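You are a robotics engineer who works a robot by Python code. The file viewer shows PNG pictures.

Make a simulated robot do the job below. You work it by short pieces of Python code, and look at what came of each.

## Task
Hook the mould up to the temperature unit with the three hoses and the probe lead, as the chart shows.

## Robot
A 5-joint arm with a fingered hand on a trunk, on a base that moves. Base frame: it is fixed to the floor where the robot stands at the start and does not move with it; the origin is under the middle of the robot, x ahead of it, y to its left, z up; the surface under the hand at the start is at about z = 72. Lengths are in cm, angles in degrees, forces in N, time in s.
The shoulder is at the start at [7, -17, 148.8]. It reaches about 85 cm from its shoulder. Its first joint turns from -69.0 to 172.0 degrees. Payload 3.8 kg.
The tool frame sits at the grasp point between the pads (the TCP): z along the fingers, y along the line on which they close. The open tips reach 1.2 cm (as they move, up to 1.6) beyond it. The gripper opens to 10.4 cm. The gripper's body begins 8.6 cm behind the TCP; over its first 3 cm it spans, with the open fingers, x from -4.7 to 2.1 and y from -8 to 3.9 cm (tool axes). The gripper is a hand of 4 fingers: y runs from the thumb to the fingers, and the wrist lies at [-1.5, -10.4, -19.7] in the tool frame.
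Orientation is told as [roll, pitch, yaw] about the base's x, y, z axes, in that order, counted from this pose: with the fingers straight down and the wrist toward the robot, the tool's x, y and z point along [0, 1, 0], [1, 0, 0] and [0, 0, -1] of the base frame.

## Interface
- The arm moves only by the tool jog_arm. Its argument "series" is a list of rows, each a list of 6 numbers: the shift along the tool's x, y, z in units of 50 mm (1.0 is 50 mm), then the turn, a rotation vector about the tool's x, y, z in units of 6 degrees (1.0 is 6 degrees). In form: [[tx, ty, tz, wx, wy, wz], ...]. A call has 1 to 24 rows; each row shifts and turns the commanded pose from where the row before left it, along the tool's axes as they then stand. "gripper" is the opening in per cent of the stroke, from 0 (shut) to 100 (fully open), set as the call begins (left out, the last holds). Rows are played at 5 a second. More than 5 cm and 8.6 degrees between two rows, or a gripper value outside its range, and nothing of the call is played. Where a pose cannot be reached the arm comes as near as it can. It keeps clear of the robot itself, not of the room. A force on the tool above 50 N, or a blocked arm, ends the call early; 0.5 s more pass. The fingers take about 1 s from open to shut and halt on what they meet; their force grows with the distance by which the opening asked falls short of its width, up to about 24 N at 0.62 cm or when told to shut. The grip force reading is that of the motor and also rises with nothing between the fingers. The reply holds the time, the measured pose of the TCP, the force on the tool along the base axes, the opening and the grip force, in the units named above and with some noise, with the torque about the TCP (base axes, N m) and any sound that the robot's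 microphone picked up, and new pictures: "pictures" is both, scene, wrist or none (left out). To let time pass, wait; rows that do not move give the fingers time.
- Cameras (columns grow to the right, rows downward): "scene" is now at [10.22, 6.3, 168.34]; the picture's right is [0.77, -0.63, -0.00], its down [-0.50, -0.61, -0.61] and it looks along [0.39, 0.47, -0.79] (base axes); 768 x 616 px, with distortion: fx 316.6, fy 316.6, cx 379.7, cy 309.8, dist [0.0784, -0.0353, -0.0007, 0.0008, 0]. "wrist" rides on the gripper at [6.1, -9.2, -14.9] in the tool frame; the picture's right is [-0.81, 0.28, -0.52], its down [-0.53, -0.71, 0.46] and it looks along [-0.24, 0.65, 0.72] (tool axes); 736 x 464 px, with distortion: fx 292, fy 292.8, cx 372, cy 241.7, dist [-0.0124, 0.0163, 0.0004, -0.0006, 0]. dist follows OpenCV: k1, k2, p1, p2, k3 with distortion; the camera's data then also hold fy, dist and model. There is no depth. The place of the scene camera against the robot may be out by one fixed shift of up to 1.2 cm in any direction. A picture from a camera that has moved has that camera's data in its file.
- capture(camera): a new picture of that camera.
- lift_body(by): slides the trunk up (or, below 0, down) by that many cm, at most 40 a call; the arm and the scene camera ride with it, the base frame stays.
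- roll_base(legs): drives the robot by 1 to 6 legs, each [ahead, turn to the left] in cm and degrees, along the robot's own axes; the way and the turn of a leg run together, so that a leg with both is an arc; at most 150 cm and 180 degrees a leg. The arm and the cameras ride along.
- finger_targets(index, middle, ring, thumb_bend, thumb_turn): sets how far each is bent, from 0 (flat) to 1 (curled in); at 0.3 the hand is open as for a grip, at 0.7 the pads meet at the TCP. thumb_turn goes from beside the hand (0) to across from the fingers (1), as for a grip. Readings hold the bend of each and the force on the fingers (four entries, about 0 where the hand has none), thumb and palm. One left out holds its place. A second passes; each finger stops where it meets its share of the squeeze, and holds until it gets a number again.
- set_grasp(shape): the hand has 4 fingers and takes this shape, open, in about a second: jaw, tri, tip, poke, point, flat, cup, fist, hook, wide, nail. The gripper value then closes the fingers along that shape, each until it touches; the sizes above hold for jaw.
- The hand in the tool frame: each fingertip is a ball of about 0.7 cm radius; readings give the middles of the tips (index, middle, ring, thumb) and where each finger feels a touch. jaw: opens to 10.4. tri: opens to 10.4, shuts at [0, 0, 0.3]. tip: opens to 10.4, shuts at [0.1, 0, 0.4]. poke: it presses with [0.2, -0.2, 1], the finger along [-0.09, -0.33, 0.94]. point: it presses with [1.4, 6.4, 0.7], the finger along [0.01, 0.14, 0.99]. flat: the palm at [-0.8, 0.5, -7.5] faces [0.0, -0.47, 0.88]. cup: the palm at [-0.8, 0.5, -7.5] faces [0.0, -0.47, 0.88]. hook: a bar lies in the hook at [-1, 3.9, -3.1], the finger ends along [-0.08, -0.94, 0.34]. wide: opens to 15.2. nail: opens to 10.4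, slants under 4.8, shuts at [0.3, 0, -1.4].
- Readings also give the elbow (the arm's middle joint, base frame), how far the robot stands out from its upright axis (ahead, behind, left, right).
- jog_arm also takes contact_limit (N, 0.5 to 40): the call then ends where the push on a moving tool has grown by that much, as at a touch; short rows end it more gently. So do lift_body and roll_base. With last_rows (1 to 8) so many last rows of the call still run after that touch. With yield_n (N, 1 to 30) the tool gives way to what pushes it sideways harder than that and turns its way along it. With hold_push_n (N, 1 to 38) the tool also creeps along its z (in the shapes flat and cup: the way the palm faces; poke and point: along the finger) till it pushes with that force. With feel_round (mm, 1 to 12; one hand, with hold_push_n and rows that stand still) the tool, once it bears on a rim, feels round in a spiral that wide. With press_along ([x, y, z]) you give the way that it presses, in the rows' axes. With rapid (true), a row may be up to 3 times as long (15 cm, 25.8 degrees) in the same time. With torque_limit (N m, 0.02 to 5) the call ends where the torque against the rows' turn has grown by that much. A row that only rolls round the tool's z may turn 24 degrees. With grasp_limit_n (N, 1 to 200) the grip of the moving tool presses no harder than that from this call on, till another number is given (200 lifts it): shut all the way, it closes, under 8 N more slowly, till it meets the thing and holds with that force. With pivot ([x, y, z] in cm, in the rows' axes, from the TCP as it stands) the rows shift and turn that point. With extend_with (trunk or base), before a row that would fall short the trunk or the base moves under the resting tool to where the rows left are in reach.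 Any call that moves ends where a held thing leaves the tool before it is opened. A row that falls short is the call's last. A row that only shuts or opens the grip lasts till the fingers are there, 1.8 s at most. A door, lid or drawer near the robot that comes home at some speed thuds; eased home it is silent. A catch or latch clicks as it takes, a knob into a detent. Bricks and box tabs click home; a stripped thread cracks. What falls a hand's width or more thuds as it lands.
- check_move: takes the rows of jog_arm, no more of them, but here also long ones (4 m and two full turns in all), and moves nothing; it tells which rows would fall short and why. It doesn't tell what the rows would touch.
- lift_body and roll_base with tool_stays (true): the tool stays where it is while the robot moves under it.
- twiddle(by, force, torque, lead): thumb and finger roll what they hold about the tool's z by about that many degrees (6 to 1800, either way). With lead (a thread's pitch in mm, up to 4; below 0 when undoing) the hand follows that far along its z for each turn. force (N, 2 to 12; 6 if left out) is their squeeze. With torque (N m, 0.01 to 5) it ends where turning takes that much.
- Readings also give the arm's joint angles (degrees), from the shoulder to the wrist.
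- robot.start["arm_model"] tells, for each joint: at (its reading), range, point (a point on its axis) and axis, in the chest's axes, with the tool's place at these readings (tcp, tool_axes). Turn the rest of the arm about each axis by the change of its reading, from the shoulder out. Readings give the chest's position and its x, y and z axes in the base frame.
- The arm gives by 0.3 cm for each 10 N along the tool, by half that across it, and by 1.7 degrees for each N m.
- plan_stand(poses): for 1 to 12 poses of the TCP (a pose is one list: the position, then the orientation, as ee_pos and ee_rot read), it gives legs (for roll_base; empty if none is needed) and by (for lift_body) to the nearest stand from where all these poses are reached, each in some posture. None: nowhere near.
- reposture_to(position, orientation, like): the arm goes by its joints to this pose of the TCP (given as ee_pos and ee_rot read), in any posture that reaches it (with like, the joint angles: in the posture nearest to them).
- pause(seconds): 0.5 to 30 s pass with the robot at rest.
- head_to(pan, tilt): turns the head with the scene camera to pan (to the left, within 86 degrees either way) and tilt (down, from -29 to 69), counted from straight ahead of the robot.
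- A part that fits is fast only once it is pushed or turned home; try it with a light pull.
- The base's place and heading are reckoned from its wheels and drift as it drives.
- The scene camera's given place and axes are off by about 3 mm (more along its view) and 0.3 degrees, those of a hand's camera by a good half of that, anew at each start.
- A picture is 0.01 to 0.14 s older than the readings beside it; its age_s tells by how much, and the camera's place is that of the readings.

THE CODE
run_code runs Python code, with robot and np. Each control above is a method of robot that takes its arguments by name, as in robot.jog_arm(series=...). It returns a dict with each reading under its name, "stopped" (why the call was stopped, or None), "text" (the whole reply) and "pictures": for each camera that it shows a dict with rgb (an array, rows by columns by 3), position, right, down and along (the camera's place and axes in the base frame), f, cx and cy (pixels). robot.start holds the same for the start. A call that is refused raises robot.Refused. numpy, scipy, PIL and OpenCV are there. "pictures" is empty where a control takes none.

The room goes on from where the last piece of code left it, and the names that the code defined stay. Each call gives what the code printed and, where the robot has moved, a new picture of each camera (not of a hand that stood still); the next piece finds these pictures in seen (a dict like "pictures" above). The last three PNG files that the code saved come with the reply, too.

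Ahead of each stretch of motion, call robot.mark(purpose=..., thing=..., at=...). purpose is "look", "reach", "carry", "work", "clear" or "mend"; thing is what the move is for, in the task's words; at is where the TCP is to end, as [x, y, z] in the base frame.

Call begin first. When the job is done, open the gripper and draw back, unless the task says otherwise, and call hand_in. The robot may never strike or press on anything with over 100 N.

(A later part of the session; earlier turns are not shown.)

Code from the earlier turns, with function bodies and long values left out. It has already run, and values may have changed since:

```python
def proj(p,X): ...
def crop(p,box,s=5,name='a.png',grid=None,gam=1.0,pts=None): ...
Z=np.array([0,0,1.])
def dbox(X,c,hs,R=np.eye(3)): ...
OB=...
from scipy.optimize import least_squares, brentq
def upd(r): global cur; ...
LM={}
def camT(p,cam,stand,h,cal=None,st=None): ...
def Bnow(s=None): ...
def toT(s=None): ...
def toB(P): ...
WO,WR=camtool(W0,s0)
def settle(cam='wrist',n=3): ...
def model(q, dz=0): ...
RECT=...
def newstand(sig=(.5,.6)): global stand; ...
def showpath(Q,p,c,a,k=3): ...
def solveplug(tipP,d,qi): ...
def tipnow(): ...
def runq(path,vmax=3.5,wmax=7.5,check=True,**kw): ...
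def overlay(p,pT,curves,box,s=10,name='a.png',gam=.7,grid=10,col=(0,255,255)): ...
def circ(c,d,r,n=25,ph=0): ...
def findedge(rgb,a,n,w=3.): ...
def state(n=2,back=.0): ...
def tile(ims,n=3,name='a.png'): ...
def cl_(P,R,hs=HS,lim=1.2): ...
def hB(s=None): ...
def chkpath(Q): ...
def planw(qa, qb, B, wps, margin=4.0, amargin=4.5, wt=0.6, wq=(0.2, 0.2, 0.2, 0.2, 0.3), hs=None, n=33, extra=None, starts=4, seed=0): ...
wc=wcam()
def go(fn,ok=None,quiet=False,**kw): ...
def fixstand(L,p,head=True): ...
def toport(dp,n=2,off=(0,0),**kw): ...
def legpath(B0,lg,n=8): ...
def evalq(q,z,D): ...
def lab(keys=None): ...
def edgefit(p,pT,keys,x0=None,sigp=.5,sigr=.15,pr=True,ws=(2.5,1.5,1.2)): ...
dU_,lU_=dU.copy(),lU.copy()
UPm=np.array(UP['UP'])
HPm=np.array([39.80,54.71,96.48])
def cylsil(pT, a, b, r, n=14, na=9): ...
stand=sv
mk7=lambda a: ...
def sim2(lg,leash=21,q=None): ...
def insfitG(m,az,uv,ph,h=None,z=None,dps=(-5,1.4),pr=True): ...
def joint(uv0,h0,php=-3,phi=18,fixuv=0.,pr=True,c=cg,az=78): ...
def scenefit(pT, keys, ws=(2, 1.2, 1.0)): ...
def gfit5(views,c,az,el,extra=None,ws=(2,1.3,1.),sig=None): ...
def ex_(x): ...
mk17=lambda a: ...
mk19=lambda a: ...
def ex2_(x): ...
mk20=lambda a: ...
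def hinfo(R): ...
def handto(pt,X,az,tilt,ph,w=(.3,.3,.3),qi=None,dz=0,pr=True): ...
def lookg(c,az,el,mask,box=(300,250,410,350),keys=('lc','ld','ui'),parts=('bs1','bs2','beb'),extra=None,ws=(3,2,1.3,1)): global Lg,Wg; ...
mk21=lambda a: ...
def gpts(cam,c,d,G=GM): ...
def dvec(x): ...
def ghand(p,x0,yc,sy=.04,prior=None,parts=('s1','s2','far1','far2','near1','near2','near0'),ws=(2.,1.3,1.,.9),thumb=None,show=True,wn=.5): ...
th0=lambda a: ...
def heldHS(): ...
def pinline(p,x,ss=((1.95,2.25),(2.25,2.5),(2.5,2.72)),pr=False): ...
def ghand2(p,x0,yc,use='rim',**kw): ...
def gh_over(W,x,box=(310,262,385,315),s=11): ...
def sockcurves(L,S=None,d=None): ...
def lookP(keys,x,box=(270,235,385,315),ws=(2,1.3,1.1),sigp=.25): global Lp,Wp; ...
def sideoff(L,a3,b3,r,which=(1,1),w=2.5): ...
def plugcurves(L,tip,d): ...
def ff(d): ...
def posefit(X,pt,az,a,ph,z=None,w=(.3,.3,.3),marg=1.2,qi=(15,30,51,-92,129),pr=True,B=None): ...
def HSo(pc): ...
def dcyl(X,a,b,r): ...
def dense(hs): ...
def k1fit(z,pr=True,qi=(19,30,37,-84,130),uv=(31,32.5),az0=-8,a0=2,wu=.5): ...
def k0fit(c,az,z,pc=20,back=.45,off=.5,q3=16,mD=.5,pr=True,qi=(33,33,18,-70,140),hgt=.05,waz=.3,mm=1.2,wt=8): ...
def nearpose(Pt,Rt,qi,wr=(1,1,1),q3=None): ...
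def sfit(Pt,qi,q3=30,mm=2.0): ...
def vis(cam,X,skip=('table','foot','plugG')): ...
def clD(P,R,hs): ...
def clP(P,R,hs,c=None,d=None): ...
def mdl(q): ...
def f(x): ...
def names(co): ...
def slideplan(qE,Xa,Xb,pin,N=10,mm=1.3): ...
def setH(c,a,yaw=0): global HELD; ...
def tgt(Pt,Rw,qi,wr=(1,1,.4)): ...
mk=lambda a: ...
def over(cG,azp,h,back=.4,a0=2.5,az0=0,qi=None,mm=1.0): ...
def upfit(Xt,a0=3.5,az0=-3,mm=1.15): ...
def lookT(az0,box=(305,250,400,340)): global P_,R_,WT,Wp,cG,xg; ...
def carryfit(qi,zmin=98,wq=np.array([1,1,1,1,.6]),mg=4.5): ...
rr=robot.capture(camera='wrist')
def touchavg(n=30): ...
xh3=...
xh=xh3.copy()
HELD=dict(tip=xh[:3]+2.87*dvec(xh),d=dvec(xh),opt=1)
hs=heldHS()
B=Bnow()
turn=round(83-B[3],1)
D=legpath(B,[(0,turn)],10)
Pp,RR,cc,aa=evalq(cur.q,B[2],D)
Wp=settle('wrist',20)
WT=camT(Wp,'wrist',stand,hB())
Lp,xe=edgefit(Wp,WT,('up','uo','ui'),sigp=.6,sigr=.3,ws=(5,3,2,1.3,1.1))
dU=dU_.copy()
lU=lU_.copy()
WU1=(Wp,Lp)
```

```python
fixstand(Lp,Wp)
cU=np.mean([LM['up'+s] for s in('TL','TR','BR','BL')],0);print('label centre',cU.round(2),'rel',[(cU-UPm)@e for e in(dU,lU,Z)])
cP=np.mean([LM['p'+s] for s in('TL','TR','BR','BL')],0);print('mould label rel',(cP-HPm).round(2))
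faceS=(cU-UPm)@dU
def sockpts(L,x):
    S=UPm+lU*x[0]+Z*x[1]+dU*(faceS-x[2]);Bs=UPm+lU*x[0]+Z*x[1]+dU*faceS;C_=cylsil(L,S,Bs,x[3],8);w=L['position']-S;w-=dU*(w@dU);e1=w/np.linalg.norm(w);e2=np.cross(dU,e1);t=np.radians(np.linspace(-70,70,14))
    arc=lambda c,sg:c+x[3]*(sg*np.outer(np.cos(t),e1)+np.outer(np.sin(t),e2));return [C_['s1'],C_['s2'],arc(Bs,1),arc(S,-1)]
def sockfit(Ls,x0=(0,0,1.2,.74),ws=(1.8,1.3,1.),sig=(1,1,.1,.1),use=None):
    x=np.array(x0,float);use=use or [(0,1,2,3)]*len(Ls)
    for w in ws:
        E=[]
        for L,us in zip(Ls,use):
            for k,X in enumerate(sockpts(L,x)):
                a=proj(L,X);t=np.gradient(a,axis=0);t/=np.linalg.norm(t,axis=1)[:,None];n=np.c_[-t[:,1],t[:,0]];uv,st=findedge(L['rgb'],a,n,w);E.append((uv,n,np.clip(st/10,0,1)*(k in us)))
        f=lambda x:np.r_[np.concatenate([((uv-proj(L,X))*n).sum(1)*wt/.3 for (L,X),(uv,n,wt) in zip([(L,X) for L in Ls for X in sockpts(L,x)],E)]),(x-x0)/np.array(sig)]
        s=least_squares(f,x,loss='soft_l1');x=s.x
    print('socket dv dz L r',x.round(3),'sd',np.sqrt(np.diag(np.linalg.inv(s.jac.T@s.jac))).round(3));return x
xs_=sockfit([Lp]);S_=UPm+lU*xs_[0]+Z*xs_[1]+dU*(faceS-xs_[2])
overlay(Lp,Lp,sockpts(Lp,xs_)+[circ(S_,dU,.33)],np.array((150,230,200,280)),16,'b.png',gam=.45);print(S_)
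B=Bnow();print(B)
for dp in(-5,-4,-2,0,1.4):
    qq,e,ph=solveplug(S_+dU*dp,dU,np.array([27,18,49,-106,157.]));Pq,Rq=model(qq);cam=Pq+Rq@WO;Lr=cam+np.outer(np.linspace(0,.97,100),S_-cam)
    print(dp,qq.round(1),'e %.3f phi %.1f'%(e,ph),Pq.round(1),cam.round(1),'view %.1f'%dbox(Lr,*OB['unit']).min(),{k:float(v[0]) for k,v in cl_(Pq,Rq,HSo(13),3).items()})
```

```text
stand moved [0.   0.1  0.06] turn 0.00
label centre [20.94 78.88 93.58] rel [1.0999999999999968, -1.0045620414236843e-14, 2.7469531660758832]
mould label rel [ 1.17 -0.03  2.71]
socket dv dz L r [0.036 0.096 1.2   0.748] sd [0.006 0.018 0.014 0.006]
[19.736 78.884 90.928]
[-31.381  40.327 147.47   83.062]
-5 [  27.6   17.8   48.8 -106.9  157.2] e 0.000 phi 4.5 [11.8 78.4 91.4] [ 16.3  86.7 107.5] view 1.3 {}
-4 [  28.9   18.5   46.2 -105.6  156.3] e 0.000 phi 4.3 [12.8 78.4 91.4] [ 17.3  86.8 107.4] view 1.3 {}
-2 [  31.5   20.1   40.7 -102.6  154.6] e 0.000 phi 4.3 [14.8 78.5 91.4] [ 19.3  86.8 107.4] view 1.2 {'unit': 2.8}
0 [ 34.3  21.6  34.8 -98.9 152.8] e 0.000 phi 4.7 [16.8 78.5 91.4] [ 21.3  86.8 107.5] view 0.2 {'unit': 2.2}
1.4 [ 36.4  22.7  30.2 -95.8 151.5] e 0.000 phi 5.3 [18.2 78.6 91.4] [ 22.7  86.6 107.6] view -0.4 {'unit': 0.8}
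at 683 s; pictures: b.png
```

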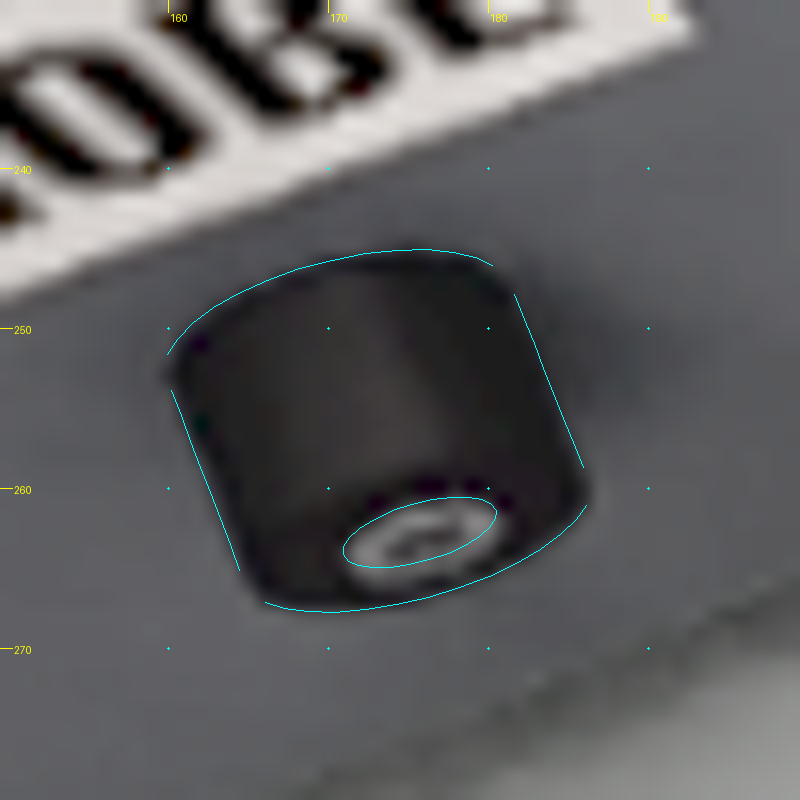

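```python
SOCK=np.array([19.76,78.87,90.89]);B=Bnow()
OB['probeU']=(SOCK+dU*.6,np.array([.6,.75,.75]),OB['unit'][2])
qSo,e,ph=solveplug(SOCK-3.5*dU,dU,np.array([29,18,46,-105,156.]));print(qSo,e,ph)
Q2,p,c_,a_=planw(cur.q,qSo,B,[(10,73,96.3),(11.3,77.3,93)],margin=3.5,amargin=5,hs=hs,wt=.5)
showpath(Q2,p,c_,a_,3);tt=chkpath(Q2);print(tt);print([hinfo(model(qq)[1]).tolist() for qq in Q2[::6]])
assert 'every row' in tt and c_.min()>2.3
robot.mark(purpose='carry',thing='green probe plug to the unit PROBE socket',at=[float(v) for v in toB(model(qSo)[0])])
r=runq(Q2,vmax=2.0,wmax=5)
Wp=settle('wrist',20);WT=camT(Wp,'wrist',stand,hB());Lp,xe=edgefit(Wp,WT,('up','uo','ui'),sigp=.3,sigr=.2,ws=(3,2,1.3,1.1));WU2=(Wp,Lp)
print('tip rel cam',(Lp['P']+Lp['R']@HELD['tip']-SOCK).round(2),'FK',(tipnow()[0]-SOCK).round(2),'dir',(Lp['R']@HELD['d']-dU).round(3))
overlay(Lp,Lp,lab(('up','uo','ui'))+sockcurves(Lp)+[Lp['P']+c@Lp['R'].T for c in gh_over(Wp,xh)],np.array((210,170,400,320)),7,'a.png',gam=.5)
```

```text
[  29.526   18.921   44.691 -104.806  155.867] 2.6228820013520975e-14 4.259613170308823
    [ -14.   26.  113. -106.  144.] [ 9.4 68.1 97.6] hand 5.3 arm 18.1
    [ -11.   25.  110. -107.  145.] [ 9.6 69.3 97.3] hand 4.7 arm 17.7
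    [  -8.   24.  107. -108.  146.] [ 9.7 70.5 97.1] hand 4.4 arm 17.3
    [  -5.   24.  104. -108.  147.] [ 9.9 71.7 96.7] hand 4.0 arm 16.8
    [  -2.   23.  100. -109.  147.] [10.  72.9 96.3] hand 3.6 arm 16.2
    [   2.   22.   96. -109.  148.] [10.1 74.2 95.8] hand 3.5 arm 15.5
    [   5.   21.   91. -109.  149.] [10.2 75.5 95.1] hand 3.5 arm 14.7
    [   9.   20.   84. -109.  150.] [10.5 76.7 94.4] hand 3.5 arm 13.6
    [  14.   19.   75. -109.  151.] [11.  77.7 93.5] hand 3.5 arm 12.1
    [  20.   19.   65. -108.  153.] [11.7 78.4 92.6] hand 3.6 arm 10.2
    [  26.   19.   53. -107.  155.] [12.6 78.5 91.7] hand 3.3 arm 8.4
    [  30.   19.   45. -105.  156.] [13.2 78.2 91.2] hand 3.0 arm 7.2
every row is in reach
[[36.9, 16.0, 15.9], [31.7, 15.1, 16.8], [26.7, 13.6, 17.1], [21.6, 11.3, 16.5], [15.3, 7.7, 12.9], [7.3, 4.3, 6.6]]
rows 10
stopped None; time_s 685.4; ee_pos [-1.26, 77.43, 91.11]; ee_rot [3.7, 4.1, -75.0]; force [-0.2, 0.5, -0.3]; torque [-0.02, -0.01, 0.01]
finger_gap 0.71; gripper_force 9.9; finger forces [3.8, 4.7, 0.0, 0.0, 8.3, 0.1]
fingertips [[0.92, 0.94, 0.47], [-0.85, 0.8, 0.31], [-2.51, -0.36, -6.59], [-0.05, -1.37, 0.34]]
joint angles [29.4, 18.9, 0.0, 44.9, 0.0, -104.7, 155.8]; chest position [-38.26, 32.12, 147.47]; 
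  >> touch: [[0.89, 0.47, 0.55], [-0.81, 0.43, 0.45], -, [-0.09, -0.75, 0.37]]
  >> joints allow a turn about the tool's z of: [0.0, 0.0]
q err [-0.126 -0.021  0.209  0.106 -0.067]
edgefit [ 0.2   1.35 -1.64 -3.75 -0.    0.11 -0.21] med 0.21 TCP shift [ 0.22  0.31 -1.07] TCP [13.38 78.74 90.3 ]
tip rel cam [-3.4   0.19 -1.11] FK [-3.63 -0.09 -0.02] dir [-0.     0.004 -0.002]
at 685 s; pictures: scene, wrist, a.png
```

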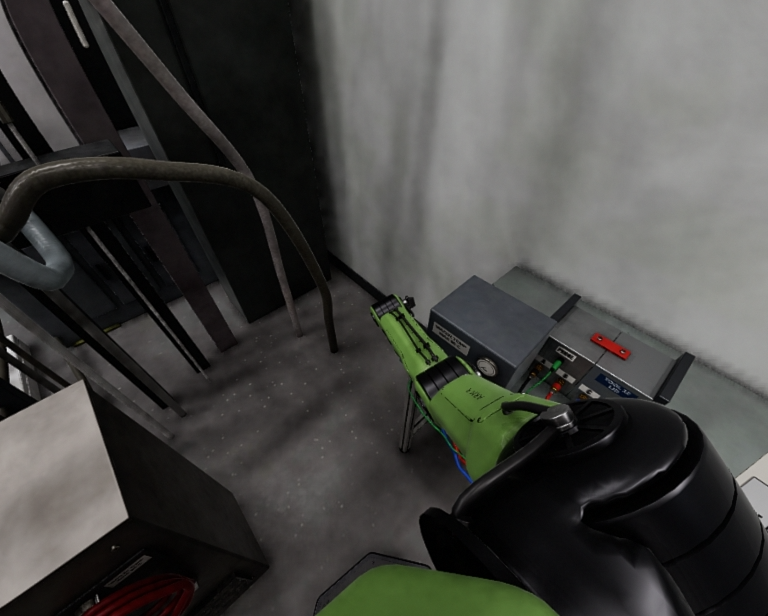

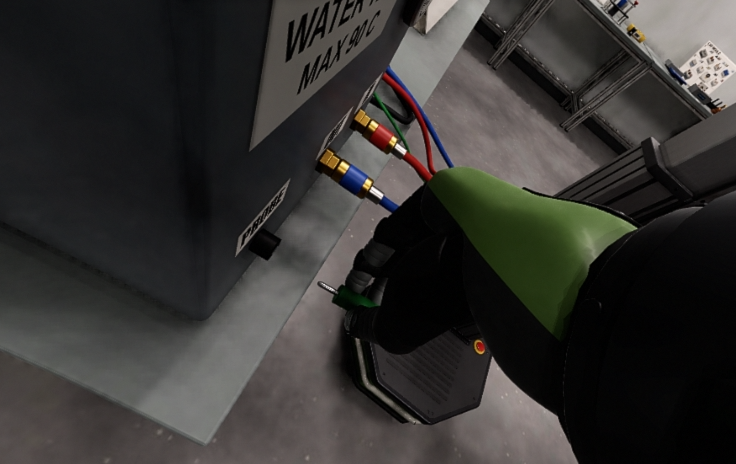

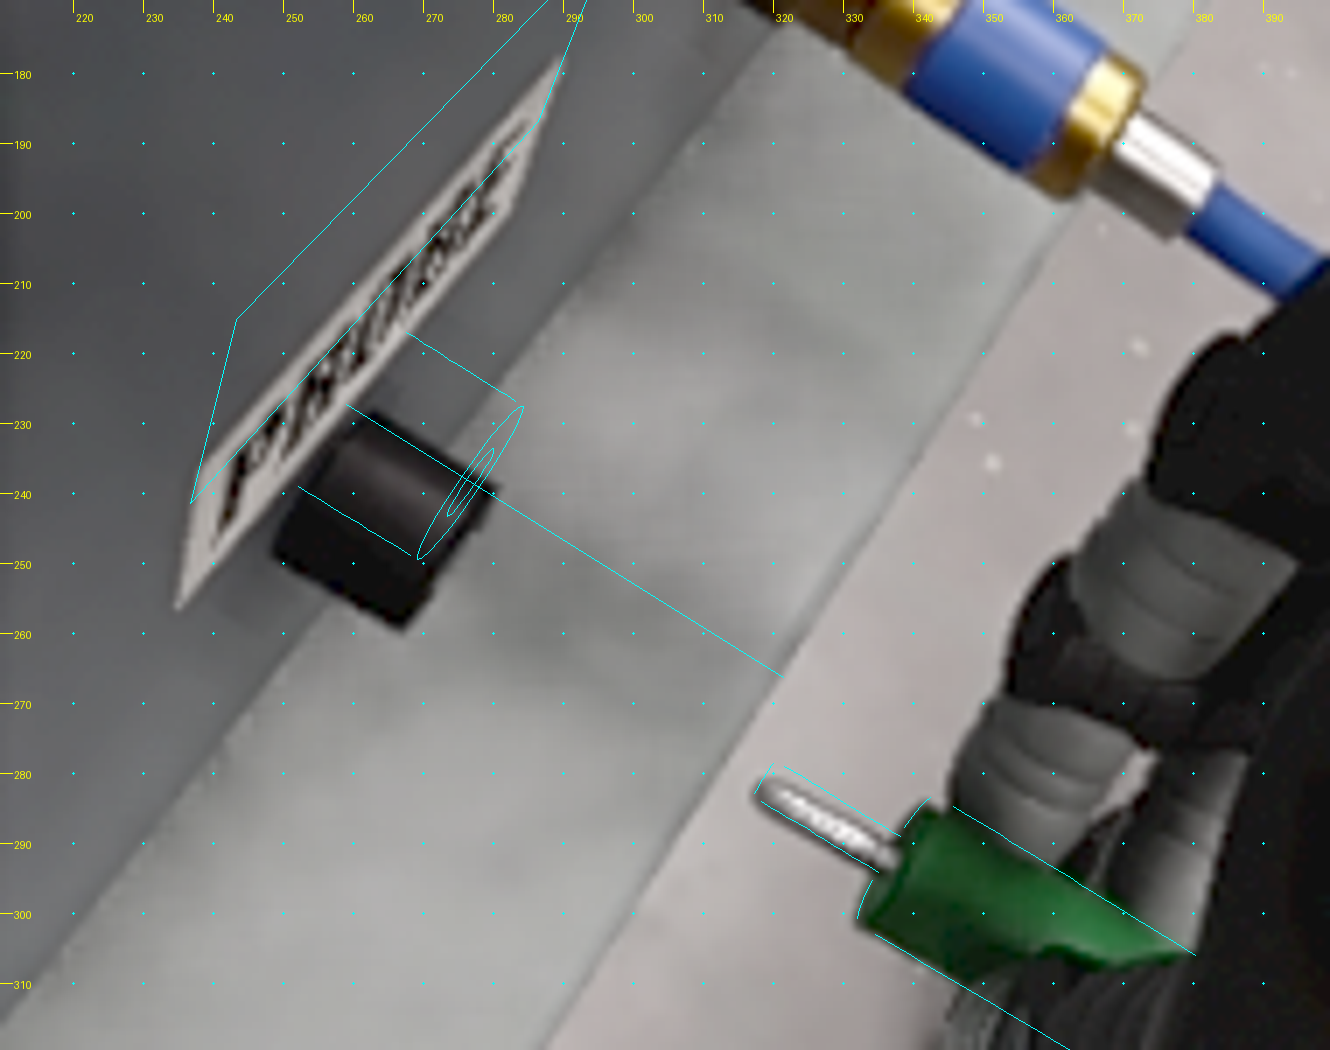

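```python
WT=camT(Wp,'wrist',stand,hB());WT['P'],WT['R']=toT()
tile([overlay(WT,WT,lab(('up','uo','ui'))+sockcurves(WT),np.array((220,165,320,275)),8,None,gam=.5),overlay(WT,WT,lab(('up','uo','ui')),np.array((300,70,400,180)),8,None,gam=.5)],2,'a.png')
def handfit(W,x0,pz,yc,sz=.003,parts=('s1','s2','far1','far2'),use=4):
    xx_=np.array(x0,float)
    for it in range(2):
        pl=pinline(W,xx_,pr=bool(it))
        pri=lambda x:np.r_[[((o[1]+o[2]*o[use])-proj(wc,x[:3]+o[0]*dvec(x)))@o[2]/.12 for o in pl],(x[4]-pz)/sz]
        xx_,_,im=ghand(W,xx_,yc,prior=pri,parts=parts,thumb=lambda a:(a[:,0]<376)&~((a[:,1]>304)&(a[:,0]>346)),show=bool(it))
    return xx_,im
xa,ia=handfit(Wp,xh+[0,0,0,-.02,0],.06,-.2);xb,ib=handfit(Wp,xh+[0,0,0,0,.04],.1,-.2);xc,ic=handfit(Wp,xa,.07,-.2,sz=.05,parts=('s1','s2','far1','far2','near1','near2','near0'))
tile([ia,ib,ic,crop(Wp,(310,262,385,315),11,None,10,.7)],2,'b.png')
```

```text
in hand [ 0.113 -0.19   0.603  0.031  0.06 ] sd [0.017 0.029 0.051 0.005 0.003] tip [ 3.01 -0.1   0.78] tip px [317.3 281.4]
pin: highlight [0.41, 0.57, 0.74] rims [0.05, -0.0, -0.05] width [4.5, 4.4, 4.1]
in hand [ 0.113 -0.19   0.603  0.031  0.06 ] sd [0.017 0.029 0.051 0.005 0.003] tip [ 3.01 -0.1   0.78] tip px [317.3 281.4]
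in hand [ 0.123 -0.189  0.603  0.052  0.1  ] sd [0.017 0.029 0.053 0.005 0.003] tip [ 3.   -0.04  0.89] tip px [317.  281.3]
pin: highlight [0.39, 0.62, 0.77] rims [0.05, -0.0, -0.05] width [4.5, 4.4, 4.1]
in hand [ 0.123 -0.189  0.603  0.052  0.1  ] sd [0.017 0.029 0.053 0.005 0.003] tip [ 3.   -0.04  0.89] tip px [317.  281.3]
in hand [ 0.161 -0.191  0.606  0.1    0.182] sd [0.017 0.028 0.051 0.012 0.02 ] tip [3.   0.1  1.13] tip px [316.5 280.9]
pin: highlight [0.36, 0.66, 0.79] rims [0.05, -0.05, -0.0] width [4.5, 4.3, 4.0]
in hand [ 0.161 -0.191  0.605  0.1    0.182] sd [0.017 0.028 0.051 0.012 0.02 ] tip [3.   0.1  1.13] tip px [316.5 280.9]
at 685 s; pictures: a.png, b.png
```

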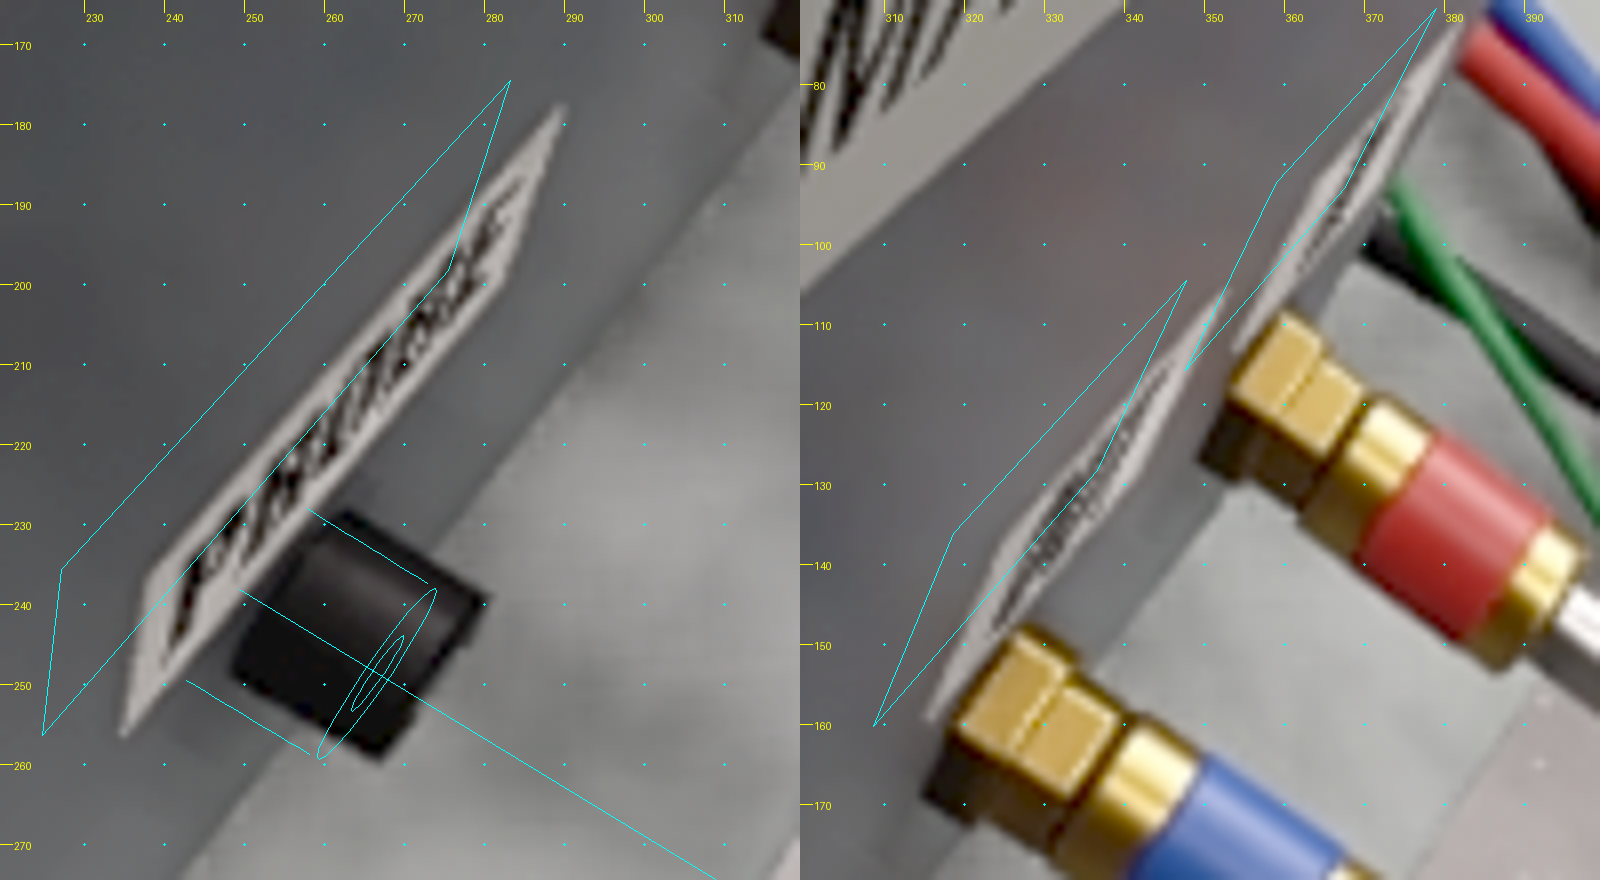

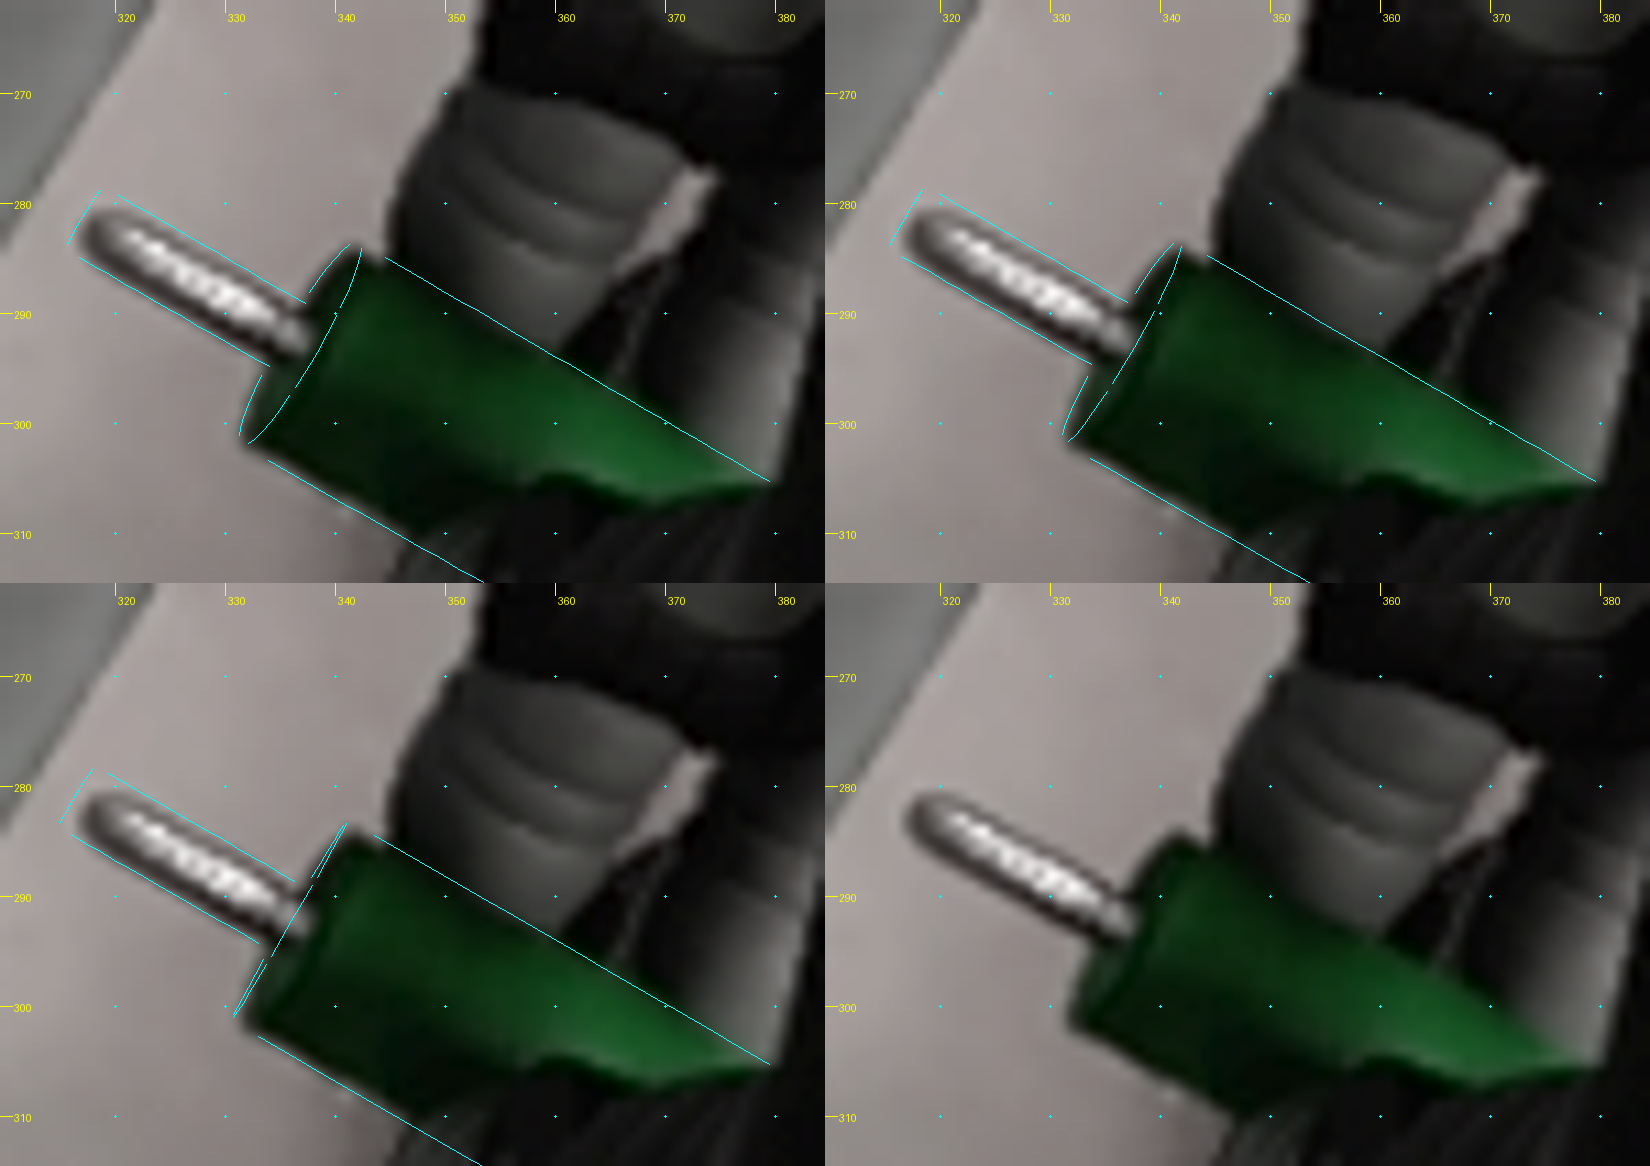

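```python
def seedfit(WT,key,px):
    Xc=np.array([LM[key+s] for s in('TL','TR','BR','BL')]);pr=proj(WT,Xc);px=np.array(px,float);idx=[np.argmin(np.linalg.norm(pr+(px.mean(0)-pr.mean(0))-p_,axis=1)) for p_ in px]
    s=least_squares(lambda t:np.r_[(proj(dict(WT,position=WT['position']+t),Xc[idx])-px).ravel(),t/.3],np.zeros(3));print('seed',s.x.round(2),s.fun.round(1));return np.r_[s.x,0,0,0]
x0_=seedfit(WT,'up',[(290,177.5),(282.5,200),(234.7,256.7),(237.8,236.5)])
Lp,xe=edgefit(Wp,WT,('up','uo','ui'),x0=x0_,sigp=.5,sigr=.2,ws=(1.5,1.1,1.));WU2=(Wp,Lp)
xh,_=handfit(Wp,xa,.06,-.21);HELD=dict(tip=xh[:3]+2.85*dvec(xh),d=dvec(xh),opt=1);print(HELD)
xs_=sockfit([WU1[1],Lp]);xs2=sockfit([Lp],x0=xs_,sig=(1,.05,.1,.1))
print('tip rel cam',(Lp['P']+Lp['R']@HELD['tip']-SOCK).round(2),'FK',(tipnow()[0]-SOCK).round(2),'dir',(Lp['R']@HELD['d']-dU).round(3))
tile([overlay(Lp,Lp,lab(('up','uo','ui'))+sockcurves(Lp),np.array((220,165,320,275)),8,None,gam=.5),overlay(Lp,Lp,lab(('up','uo','ui')),np.array((300,70,400,180)),8,None,gam=.5)],2,'a.png')
```

```text
seed [0.3  0.33 0.23] [ 0.6 -0.4 -0.2 -0.  -0.5  0.1 -0.   0.3  1.   1.1  0.8]
edgefit [ 0.33  0.11  0.32  0.96 -0.02 -0.13 -0.06] med 0.11 TCP shift [0.31 0.38 0.19] TCP [13.47 78.82 91.56]
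in hand [ 0.117 -0.2    0.586  0.031  0.06 ] sd [0.017 0.029 0.052 0.005 0.003] tip [ 3.01 -0.11  0.76] tip px [317.3 281.4]
pin: highlight [0.4, 0.57, 0.74] rims [0.05, -0.0, -0.05] width [4.5, 4.4, 4.1]
in hand [ 0.117 -0.2    0.586  0.031  0.06 ] sd [0.017 0.029 0.052 0.005 0.003] tip [ 3.01 -0.11  0.76] tip px [317.3 281.4]
{'tip': array([ 2.961, -0.111,  0.757]), 'd': array([0.998, 0.031, 0.06 ]), 'opt': 1}
socket dv dz L r [0.073 0.005 1.163 0.764] sd [0.005 0.011 0.007 0.004]
socket dv dz L r [0.251 0.362 1.212 0.75 ] sd [0.028 0.06  0.009 0.006]
tip rel cam [-3.31  0.36  0.12] FK [-3.62 -0.03 -0.08] dir [-0.001  0.023  0.002]
at 685 s; pictures: a.png
```

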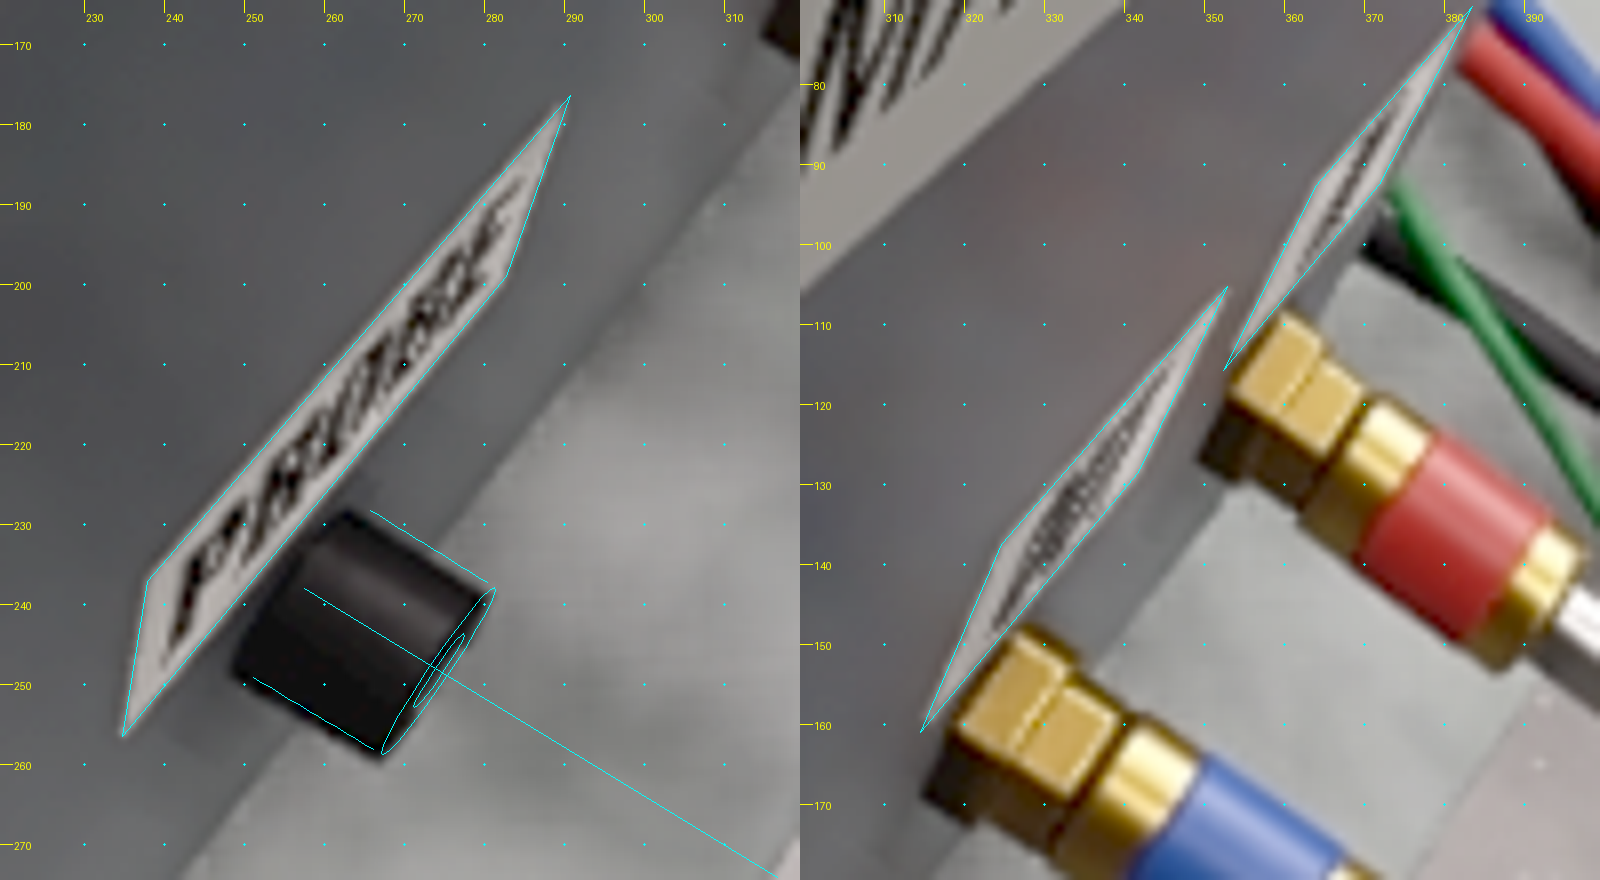

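```python
fixstand(Lp,Wp);cur.P=Wp['P'].copy();cur.R=Wp['R'].copy()
SOCKc=np.array([19.77,78.92,90.86]);ZC=.14;SOCK=SOCKc-[0,0,ZC]
print((tipnow()[0]-SOCK).round(2),(tipnow()[1]-dU).round(3))
Pref,Rref=toT()
robot.mark(purpose='carry',thing='green probe plug into the unit PROBE socket',at=[float(v) for v in toB(SOCK+dU*1.35-Rref@HELD['tip'])])
r=toport(-.7,3,contact_limit=3,ok='')
Wp=settle('wrist',20);WT=camT(Wp,'wrist',stand,hB());WT['position']=WT['position']+[0,0,ZC];WT['P'],WT['R']=toT();WT['P']=WT['P']+[0,0,ZC]
print('FK',(tipnow()[0]-SOCK).round(2),(tipnow()[1]-dU).round(3),r['force'],r.get('touch'),cur.q.round(1),Bnow().round(2))
bx=(280,240,380,320)
tile([overlay(WT,WT,lab(('up',))+sockcurves(WT,SOCKc)+[WT['P']+c@WT['R'].T for c in gh_over(Wp,xh)],np.array(bx),9,None,gam=.5),crop(Wp,bx,9,None,10,.5)],2,'a.png')
```

```text
stand moved [0.23 0.48 0.19] turn -0.13
[-3.32  0.3   0.09] [-0.001  0.023  0.001]
FK [-0.59 -0.04 -0.03] [ 0.    -0.002 -0.001] [-0.6, -1.3, 0.1] [[0.89, 0.45, 0.45], [-0.81, 0.36, 0.36], None, [-0.12, -0.85, 0.36]] [  34.2   20.9   34.8 -100.3  154.2] [-31.21  40.97 147.49  82.89]
at 688 s; pictures: scene, wrist, a.png
```

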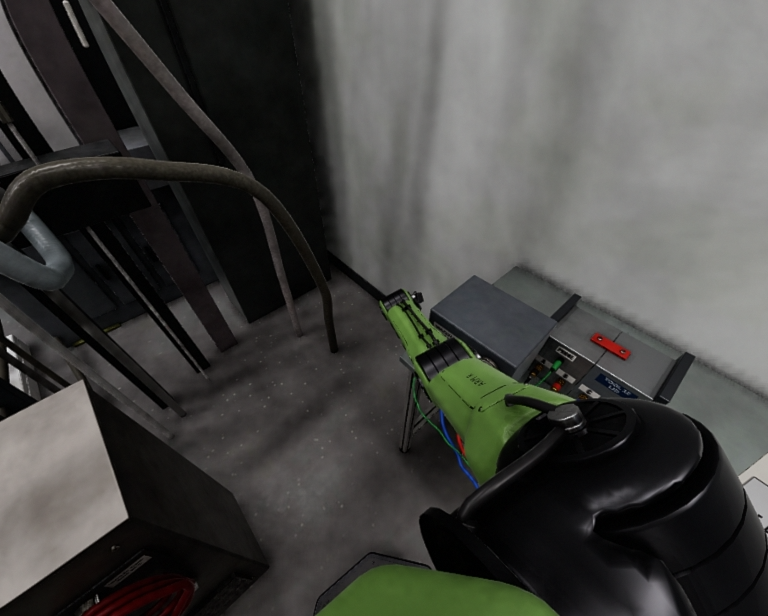

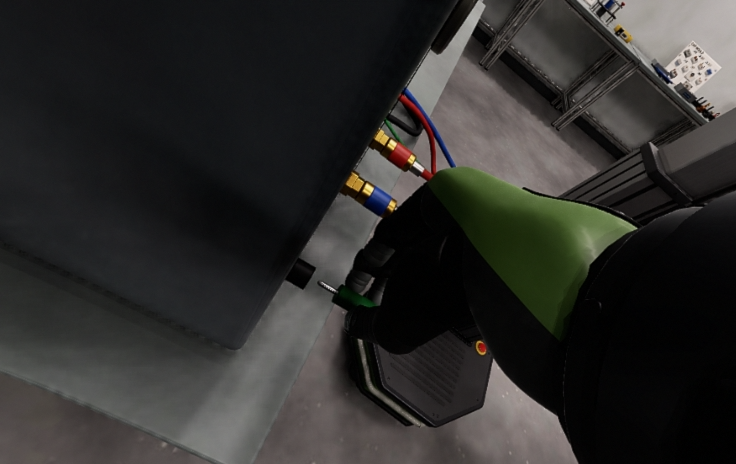

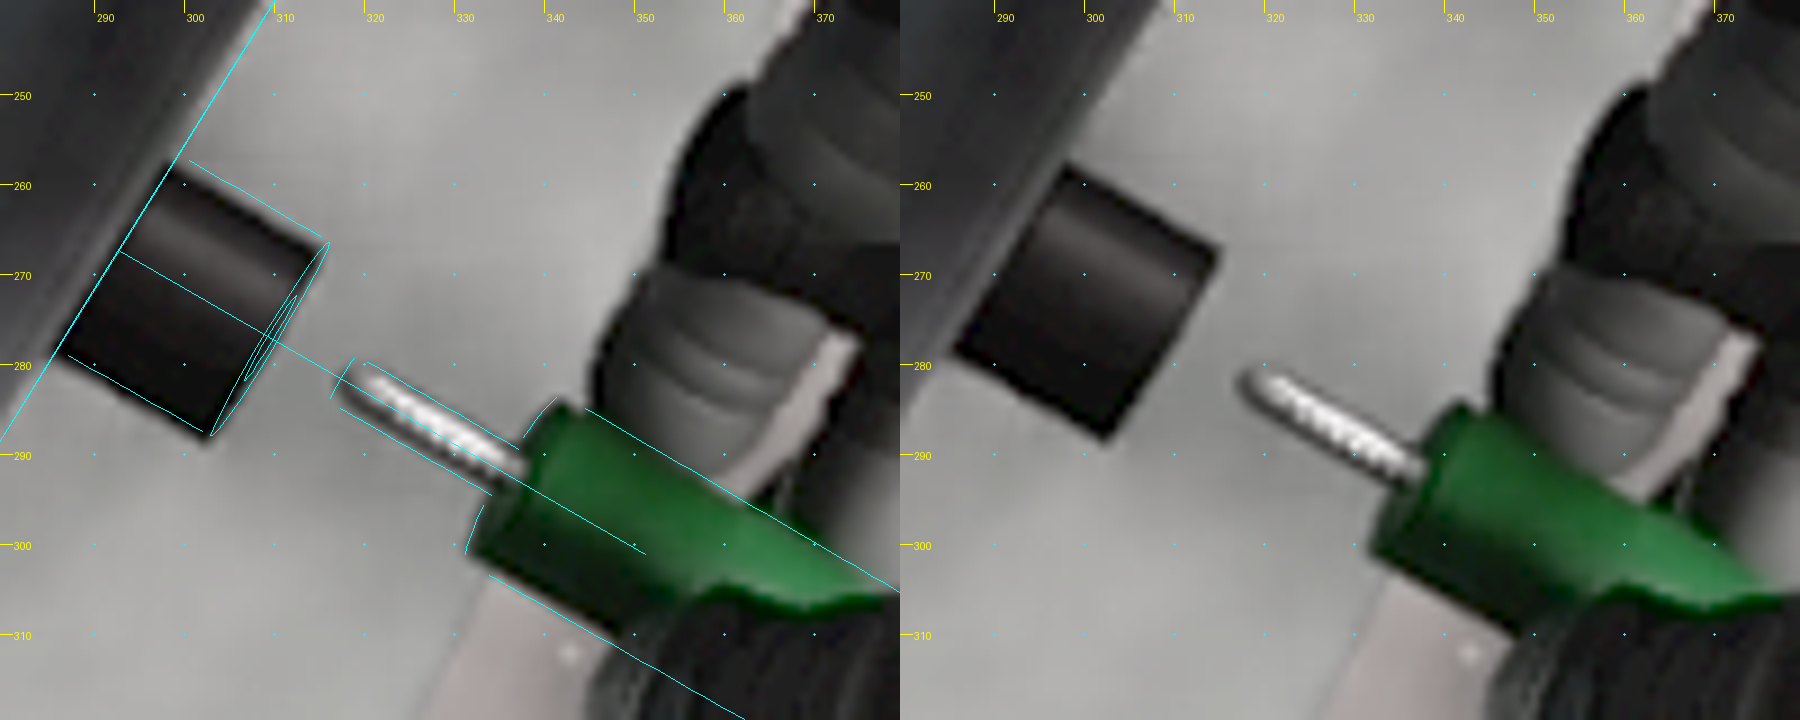

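```python
so=sideoff(WT,SOCKc+dU*.1,SOCKc+dU*1.0,.75);print('socket',so)
tp=WT['P']+WT['R']@HELD['tip'];dd=WT['R']@HELD['d'];pl=pinline(Wp,xh,pr=True)
tpx=pl[-1][1]+pl[-1][2]*pl[-1][4]
mS=SOCKc+lU*np.mean([o[1] for o in so]);a2=proj(WT,[mS,mS-dU*1.]);t2=(a2[1]-a2[0])/np.linalg.norm(a2[1]-a2[0]);n2=np.array([-t2[1],t2[0]]);sc=(proj(WT,mS+lU*.1)-proj(WT,mS))@n2*10
offv=float((tpx-a2[0])@n2/sc);print('pin rel socket axis, lateral',round(offv,3))
t0,d0=tipnow();ez=(t0-SOCK)[2]
SOCK=t0-dU*((t0-SOCK)@dU)-lU*offv-(Z+lU*.5)*ez*.7;print(SOCK.round(2),(t0-SOCK).round(2))
r=toport(-.15,1,ok='')
print((tipnow()[0]-SOCK).round(2),r['force'])
r=toport(.85,5,contact_limit=4,ok='')
F,M=state(1);print((tipnow()[0]-SOCK).round(2),r.get('heard'))
Wp=settle('wrist',12);crop(Wp,bx,9,'a.png',10,.5)
```

```text
socket [(-1, 0.066, 89), (1, 0.086, 101)]
pin: highlight [0.98, 1.17, 1.42] rims [0.65, 0.55, 0.75] width [4.9, 4.7, 4.5]
pin rel socket axis, lateral -0.131
[19.77 79.04 90.71] [-0.59 -0.16 -0.02]
[-0.21  0.01 -0.12] [-1.1, -0.3, -0.2]
[jog_arm] stopped stopped in row 4: the force on the tool changed by as much as was asked; the commanded pose now lies on the row's line, as far along as the tool got; time_s 690.0; ee_pos [2.07, 77.92, 91.22]; ee_rot [3.9, 3.8, -76.4]; force [-1.5, 0.0, -0.6]; torque [0.0, -0.02, 0.0]
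finger_gap 0.72; gripper_force 9.8; finger forces [3.8, 4.6, 0.0, 0.0, 8.3, 0.0]
fingertips [[0.92, 0.94, 0.47], [-0.83, 0.9, 0.3], [-2.51, -0.36, -6.59], [-0.09, -1.37, 0.28]]
joint angles [35.0, 21.4, 0.0, 33.2, 0.0, -98.9, 153.9]; chest position [-38.38, 32.26, 147.49]; 
  >> touch: [[0.9, 0.38, 0.5], [-0.77, 0.33, 0.43], -, [-0.1, -0.81, 0.32]]
  >> joints allow a turn about the tool's z of: [0.0, 0.0]
  >> stopped in row 4: the force on the tool changed by as much as was asked; the commanded pose now lies on the row's line, as far along as the tool got
F [-1.9 -0.4  0.1] M [ 0.   -0.   -0.02] dTCP [ 3.21 -0.11 -0.26] rot [-0.3  0.2 -1.6] 
   tips [[0.92, 0.94, 0.47], [-0.77, 0.79, 0.24], [-0.09, -1.37, 0.28]] ff [4.5 4.6 0.1 0.  8.3 0.1] touch [[0.99, 0.4, 0.48], [-0.78, 0.36, 0.39], None, [-0.15, -0.94, 0.46]]
[-0.1  -0.02 -0.17] None
at 691 s; pictures: scene, wrist, a.png
```

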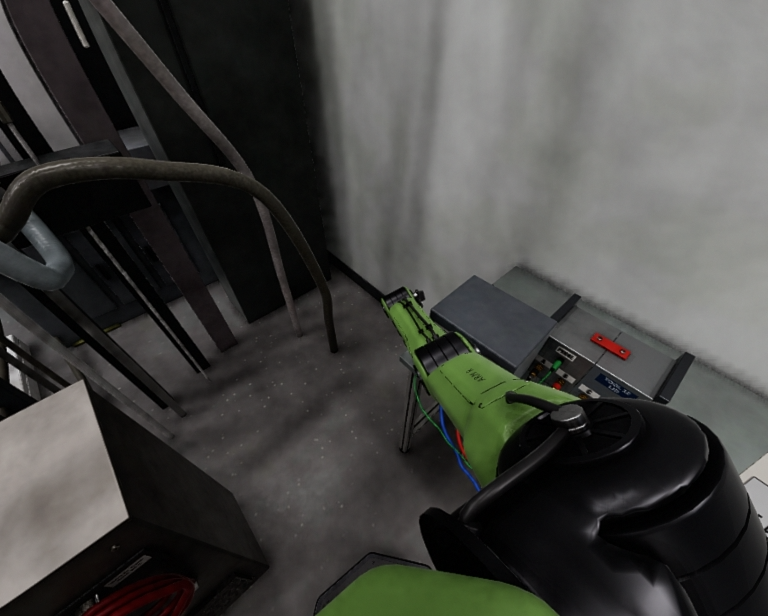

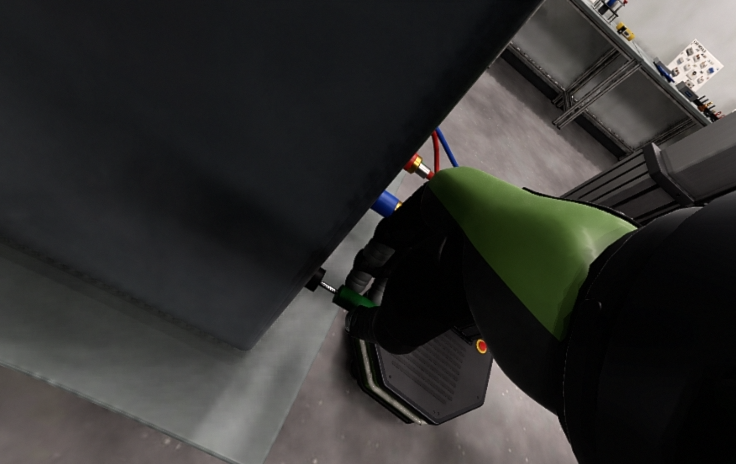

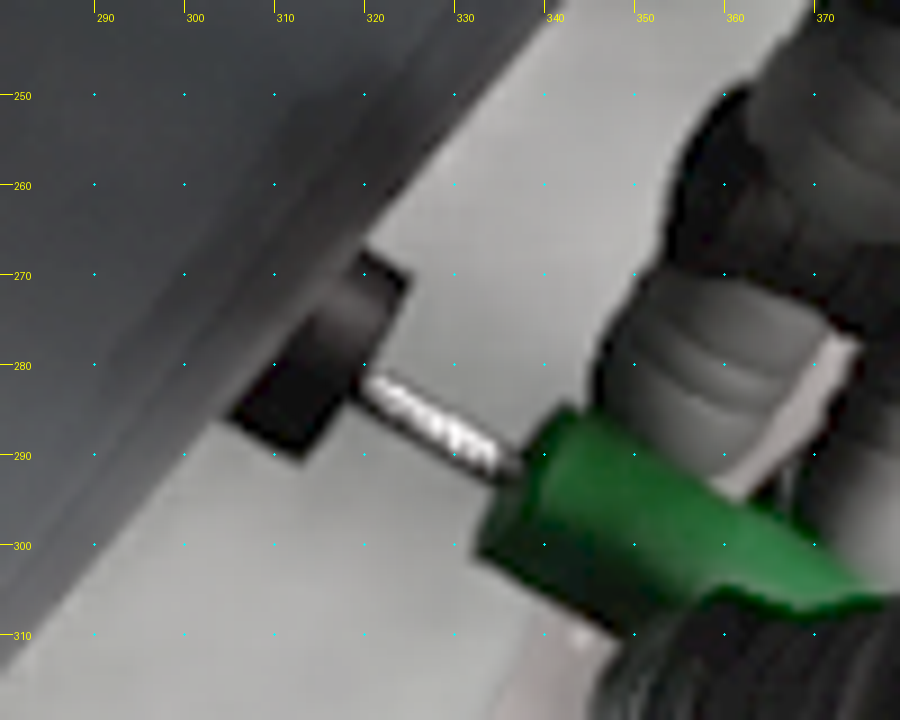

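```python
def pinoff(Wp,show=True):
    WT=camT(Wp,'wrist',stand,hB());WT['position']=WT['position']+[0,0,ZC]
    so=sideoff(WT,SOCKc+dU*.06,SOCKc+dU*.33,.75,w=3.5);mS=SOCKc+lU*np.mean([o[1] for o in so])
    pl=pinline(Wp,xh,ss=((1.9,2.2),(2.2,2.55)),pr=True);tpx=pl[-1][1]+pl[-1][2]*pl[-1][4]
    a2=proj(WT,[mS,mS-dU*1.]);t2=(a2[1]-a2[0])/np.linalg.norm(a2[1]-a2[0]);n2=np.array([-t2[1],t2[0]]);sc=(proj(WT,mS+lU*.1)-proj(WT,mS))@n2*10;sz=(proj(WT,mS+Z*.1)-proj(WT,mS))@n2*10
    o=float((tpx-a2[0])@n2/sc);print('socket',so,'pin left of axis by %.3f'%o,'(up 1 counts as %.2f left)'%(sz/sc),'FK',(tipnow()[0]-SOCK).round(2))
    if show: overlay(WT,WT,sockcurves(WT,mS),np.array((295,255,360,310)),14,'a.png',gam=.5)
    return o
o=pinoff(Wp)
```

```text
pin: highlight [1.13, 1.44] rims [0.75, 0.8] width [4.9, 4.6]
socket [(-1, 0.116, 120), (1, 0.126, 104)] pin left of axis by 0.047 (up 1 counts as -0.48 left) FK [ 0.01  0.05 -0.1 ]
at 691 s; pictures: a.png
```

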